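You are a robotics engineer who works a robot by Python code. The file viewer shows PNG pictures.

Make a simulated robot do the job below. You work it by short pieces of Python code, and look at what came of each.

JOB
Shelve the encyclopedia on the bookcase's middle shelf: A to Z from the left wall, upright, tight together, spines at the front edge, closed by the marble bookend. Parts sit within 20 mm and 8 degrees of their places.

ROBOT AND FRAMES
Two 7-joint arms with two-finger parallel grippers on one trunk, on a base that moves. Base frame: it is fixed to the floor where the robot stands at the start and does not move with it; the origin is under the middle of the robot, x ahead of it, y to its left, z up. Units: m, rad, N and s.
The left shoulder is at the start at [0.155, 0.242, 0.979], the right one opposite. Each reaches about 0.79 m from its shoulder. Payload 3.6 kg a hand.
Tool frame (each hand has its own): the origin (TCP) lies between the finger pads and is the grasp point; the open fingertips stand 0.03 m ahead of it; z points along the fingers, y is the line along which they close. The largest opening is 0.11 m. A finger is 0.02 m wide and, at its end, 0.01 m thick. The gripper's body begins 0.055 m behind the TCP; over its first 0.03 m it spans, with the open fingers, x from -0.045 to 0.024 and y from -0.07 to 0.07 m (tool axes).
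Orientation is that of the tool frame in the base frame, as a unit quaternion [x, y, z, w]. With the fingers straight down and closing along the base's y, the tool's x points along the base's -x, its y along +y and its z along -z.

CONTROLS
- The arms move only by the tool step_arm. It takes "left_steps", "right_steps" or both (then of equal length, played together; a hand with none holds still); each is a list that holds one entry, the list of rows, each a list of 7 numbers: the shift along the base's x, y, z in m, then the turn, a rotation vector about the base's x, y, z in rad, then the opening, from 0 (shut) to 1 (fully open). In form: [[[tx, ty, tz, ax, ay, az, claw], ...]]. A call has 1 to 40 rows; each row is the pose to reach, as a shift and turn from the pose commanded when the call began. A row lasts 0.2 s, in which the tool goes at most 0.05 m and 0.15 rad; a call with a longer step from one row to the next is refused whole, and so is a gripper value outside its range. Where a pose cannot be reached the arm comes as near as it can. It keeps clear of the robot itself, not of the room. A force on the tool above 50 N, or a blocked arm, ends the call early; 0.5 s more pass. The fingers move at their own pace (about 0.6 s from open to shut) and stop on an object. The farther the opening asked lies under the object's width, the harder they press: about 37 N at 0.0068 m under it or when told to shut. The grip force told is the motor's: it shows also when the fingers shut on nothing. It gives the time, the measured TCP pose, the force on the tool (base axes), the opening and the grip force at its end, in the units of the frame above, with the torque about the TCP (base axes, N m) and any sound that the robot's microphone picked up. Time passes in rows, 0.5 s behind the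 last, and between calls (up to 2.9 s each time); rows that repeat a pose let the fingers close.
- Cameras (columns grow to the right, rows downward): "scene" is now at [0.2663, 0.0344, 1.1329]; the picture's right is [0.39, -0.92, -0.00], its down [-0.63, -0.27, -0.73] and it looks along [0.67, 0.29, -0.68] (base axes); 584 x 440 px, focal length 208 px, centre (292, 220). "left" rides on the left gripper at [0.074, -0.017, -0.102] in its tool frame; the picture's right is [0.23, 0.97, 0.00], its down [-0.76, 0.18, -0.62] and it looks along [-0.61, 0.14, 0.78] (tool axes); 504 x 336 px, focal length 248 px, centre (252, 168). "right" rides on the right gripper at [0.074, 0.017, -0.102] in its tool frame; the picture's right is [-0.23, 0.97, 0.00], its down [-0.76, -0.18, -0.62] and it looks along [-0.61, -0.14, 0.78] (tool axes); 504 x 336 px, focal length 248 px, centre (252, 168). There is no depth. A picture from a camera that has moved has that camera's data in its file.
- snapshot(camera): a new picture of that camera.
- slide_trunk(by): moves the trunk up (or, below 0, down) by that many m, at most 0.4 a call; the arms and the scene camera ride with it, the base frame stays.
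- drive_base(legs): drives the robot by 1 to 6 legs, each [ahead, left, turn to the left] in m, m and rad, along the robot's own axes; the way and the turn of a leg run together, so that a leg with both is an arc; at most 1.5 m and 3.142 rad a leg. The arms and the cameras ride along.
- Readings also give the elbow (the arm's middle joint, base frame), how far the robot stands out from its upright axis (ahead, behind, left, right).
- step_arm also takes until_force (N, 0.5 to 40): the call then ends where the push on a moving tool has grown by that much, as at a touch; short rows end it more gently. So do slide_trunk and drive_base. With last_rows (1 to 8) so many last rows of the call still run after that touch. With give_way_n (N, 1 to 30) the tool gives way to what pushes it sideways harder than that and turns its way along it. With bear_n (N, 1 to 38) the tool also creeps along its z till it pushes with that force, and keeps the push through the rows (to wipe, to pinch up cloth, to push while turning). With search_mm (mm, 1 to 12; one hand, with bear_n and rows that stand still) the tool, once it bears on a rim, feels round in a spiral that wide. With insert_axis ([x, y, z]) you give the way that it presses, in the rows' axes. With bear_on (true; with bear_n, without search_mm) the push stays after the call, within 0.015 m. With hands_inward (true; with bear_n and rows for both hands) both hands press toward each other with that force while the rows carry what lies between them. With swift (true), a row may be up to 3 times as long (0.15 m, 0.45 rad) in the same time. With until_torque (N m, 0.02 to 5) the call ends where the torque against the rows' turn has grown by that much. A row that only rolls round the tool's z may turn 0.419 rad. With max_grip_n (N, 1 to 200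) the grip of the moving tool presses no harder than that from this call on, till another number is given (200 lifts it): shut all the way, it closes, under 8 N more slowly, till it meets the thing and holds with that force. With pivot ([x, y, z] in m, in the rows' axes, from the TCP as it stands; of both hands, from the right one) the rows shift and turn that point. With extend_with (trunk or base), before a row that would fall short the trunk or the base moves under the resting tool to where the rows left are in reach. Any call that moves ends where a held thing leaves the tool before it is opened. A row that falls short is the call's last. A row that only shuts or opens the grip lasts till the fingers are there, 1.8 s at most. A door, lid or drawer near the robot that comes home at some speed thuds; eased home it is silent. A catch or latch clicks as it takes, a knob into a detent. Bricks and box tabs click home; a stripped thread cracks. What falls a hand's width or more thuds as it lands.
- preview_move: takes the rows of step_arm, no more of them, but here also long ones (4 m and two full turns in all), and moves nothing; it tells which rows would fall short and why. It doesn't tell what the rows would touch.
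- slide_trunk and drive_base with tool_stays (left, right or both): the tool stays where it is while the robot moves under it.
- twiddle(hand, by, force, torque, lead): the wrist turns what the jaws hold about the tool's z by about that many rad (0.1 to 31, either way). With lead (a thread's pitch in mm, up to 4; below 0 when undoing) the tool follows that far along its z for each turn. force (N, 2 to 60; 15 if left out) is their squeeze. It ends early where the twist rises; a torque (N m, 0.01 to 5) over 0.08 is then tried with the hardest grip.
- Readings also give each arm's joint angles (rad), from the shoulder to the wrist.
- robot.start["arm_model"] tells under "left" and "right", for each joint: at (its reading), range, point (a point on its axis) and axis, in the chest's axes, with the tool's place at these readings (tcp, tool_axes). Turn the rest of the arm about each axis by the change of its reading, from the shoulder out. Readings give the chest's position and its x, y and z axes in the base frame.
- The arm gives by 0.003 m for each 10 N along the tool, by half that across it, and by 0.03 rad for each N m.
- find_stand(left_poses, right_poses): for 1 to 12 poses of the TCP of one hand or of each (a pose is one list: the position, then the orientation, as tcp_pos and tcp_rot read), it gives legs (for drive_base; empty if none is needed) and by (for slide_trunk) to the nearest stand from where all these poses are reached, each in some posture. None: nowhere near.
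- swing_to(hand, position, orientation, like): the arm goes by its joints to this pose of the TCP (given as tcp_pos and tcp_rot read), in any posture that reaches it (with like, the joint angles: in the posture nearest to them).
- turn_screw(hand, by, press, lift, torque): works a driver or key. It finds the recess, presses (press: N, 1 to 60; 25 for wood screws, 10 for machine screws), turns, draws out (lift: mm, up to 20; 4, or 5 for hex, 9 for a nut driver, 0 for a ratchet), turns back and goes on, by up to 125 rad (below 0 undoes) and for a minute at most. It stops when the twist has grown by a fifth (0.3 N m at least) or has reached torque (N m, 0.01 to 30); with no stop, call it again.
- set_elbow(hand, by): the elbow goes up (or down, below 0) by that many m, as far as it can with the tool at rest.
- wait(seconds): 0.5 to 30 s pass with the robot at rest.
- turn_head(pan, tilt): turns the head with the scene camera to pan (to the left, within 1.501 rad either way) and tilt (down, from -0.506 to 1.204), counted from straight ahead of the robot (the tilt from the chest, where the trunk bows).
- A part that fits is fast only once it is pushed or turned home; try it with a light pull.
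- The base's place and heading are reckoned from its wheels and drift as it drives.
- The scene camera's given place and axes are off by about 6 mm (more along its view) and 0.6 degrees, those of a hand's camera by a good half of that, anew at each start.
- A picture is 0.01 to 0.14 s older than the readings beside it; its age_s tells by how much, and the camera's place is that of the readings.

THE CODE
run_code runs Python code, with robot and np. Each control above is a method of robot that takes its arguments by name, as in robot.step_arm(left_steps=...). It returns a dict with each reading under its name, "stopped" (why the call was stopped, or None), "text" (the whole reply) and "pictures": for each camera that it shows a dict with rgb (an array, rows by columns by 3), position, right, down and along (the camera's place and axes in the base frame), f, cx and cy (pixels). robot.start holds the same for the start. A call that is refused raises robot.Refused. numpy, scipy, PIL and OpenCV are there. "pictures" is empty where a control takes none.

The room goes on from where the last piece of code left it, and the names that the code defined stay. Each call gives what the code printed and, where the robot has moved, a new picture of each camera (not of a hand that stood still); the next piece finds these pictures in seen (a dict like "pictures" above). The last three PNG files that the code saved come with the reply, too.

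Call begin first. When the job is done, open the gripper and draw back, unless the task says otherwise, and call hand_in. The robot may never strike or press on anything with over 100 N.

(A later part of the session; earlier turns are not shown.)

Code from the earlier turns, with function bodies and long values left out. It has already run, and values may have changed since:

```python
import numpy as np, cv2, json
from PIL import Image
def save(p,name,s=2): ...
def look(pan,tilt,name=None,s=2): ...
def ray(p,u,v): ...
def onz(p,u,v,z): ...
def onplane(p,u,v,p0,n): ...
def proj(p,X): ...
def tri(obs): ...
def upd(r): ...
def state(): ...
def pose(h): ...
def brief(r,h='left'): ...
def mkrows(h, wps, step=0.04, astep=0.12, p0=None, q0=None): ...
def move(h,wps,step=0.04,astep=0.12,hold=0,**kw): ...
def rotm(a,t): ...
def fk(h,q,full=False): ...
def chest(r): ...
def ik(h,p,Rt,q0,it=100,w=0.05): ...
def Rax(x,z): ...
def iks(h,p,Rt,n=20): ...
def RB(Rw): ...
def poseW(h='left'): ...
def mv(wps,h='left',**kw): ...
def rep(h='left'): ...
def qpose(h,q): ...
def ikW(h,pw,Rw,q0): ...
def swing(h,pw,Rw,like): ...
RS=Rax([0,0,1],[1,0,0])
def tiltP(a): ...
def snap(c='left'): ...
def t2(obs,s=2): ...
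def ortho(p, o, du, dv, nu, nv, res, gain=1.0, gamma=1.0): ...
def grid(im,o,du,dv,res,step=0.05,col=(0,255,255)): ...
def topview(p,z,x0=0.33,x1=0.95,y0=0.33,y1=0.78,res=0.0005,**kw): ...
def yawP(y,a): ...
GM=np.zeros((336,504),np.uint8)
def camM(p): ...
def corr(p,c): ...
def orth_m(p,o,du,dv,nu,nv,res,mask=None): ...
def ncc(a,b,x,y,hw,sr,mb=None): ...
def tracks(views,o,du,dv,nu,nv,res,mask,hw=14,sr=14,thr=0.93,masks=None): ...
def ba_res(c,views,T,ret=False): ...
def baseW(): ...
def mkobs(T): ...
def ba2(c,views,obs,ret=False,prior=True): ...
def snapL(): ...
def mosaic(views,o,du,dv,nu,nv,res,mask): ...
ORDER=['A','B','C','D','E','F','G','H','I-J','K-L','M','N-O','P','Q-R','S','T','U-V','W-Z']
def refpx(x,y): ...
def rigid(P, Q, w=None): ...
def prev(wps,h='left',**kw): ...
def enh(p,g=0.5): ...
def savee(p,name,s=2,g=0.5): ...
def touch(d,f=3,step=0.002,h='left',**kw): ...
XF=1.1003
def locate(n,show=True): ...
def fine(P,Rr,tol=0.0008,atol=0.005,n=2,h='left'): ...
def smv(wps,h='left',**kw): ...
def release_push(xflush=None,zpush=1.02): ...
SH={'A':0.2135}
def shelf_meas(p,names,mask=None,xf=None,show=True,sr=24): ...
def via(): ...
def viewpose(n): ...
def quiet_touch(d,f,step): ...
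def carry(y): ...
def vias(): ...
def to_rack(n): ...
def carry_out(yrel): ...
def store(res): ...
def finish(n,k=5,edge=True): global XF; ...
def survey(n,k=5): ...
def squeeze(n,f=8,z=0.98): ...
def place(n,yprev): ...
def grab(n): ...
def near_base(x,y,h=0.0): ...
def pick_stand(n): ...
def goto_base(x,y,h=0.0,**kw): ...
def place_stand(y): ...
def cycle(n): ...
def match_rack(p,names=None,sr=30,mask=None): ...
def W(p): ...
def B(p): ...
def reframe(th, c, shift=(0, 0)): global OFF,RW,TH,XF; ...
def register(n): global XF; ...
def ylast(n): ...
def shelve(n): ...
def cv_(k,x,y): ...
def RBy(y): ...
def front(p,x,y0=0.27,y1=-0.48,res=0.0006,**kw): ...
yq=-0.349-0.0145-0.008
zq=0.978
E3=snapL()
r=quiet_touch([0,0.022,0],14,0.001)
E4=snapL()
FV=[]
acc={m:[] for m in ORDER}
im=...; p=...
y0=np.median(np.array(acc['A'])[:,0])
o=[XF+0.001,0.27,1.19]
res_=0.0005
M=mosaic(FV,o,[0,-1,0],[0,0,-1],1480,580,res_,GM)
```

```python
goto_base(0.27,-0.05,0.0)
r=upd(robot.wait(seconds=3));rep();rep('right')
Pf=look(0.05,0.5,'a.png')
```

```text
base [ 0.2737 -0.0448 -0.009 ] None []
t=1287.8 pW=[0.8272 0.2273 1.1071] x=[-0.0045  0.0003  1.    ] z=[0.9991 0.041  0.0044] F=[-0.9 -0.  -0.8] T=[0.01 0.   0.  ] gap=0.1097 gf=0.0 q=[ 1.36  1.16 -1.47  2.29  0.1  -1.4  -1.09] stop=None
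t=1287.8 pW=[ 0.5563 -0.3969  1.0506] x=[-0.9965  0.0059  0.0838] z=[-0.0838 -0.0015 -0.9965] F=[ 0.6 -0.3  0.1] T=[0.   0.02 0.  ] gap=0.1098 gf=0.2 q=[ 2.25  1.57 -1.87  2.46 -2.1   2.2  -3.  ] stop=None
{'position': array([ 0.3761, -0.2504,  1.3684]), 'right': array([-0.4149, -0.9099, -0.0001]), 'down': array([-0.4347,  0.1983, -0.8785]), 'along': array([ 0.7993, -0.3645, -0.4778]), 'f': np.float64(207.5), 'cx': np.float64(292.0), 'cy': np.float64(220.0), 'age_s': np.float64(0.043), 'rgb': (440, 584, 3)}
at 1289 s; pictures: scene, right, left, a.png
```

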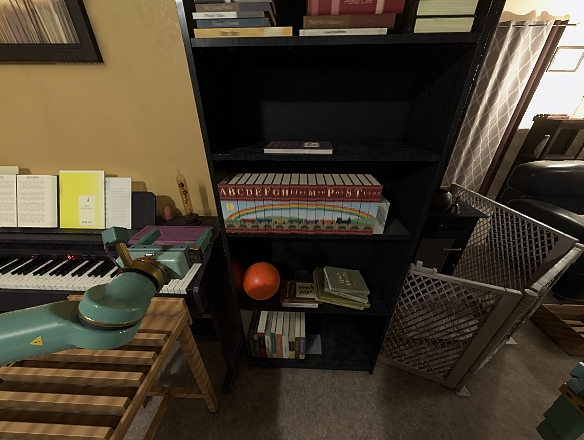

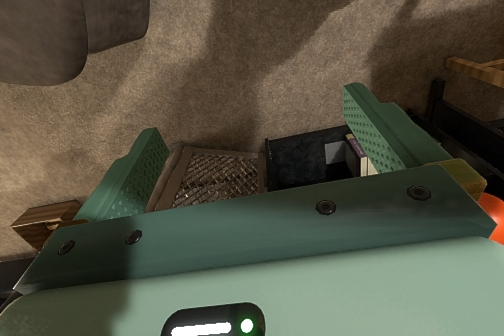

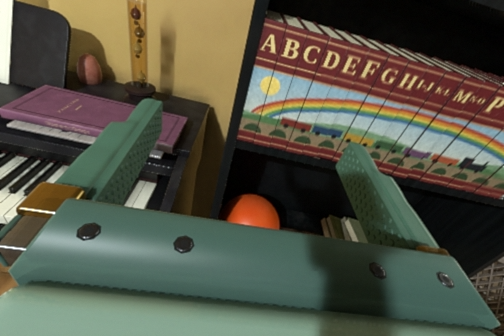

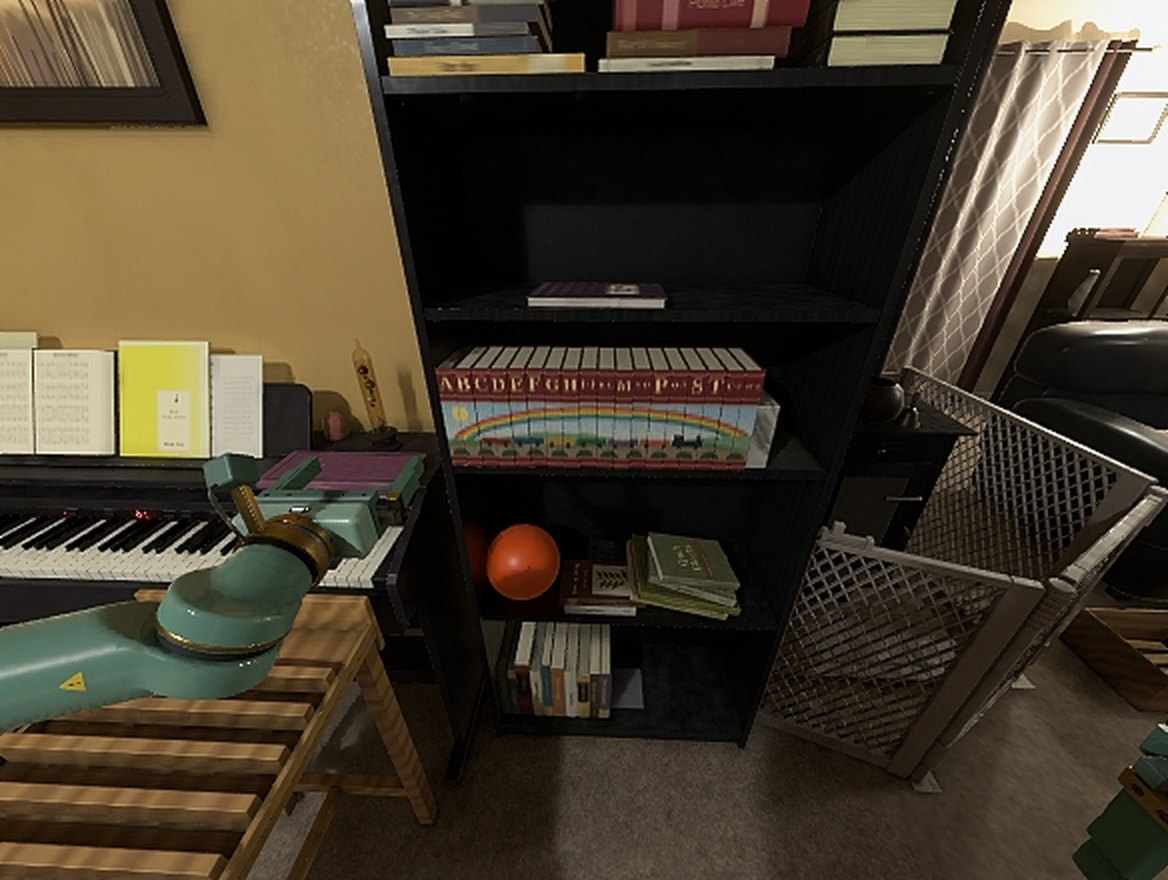

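Request:
hand_in()

```text
Handed in.
```

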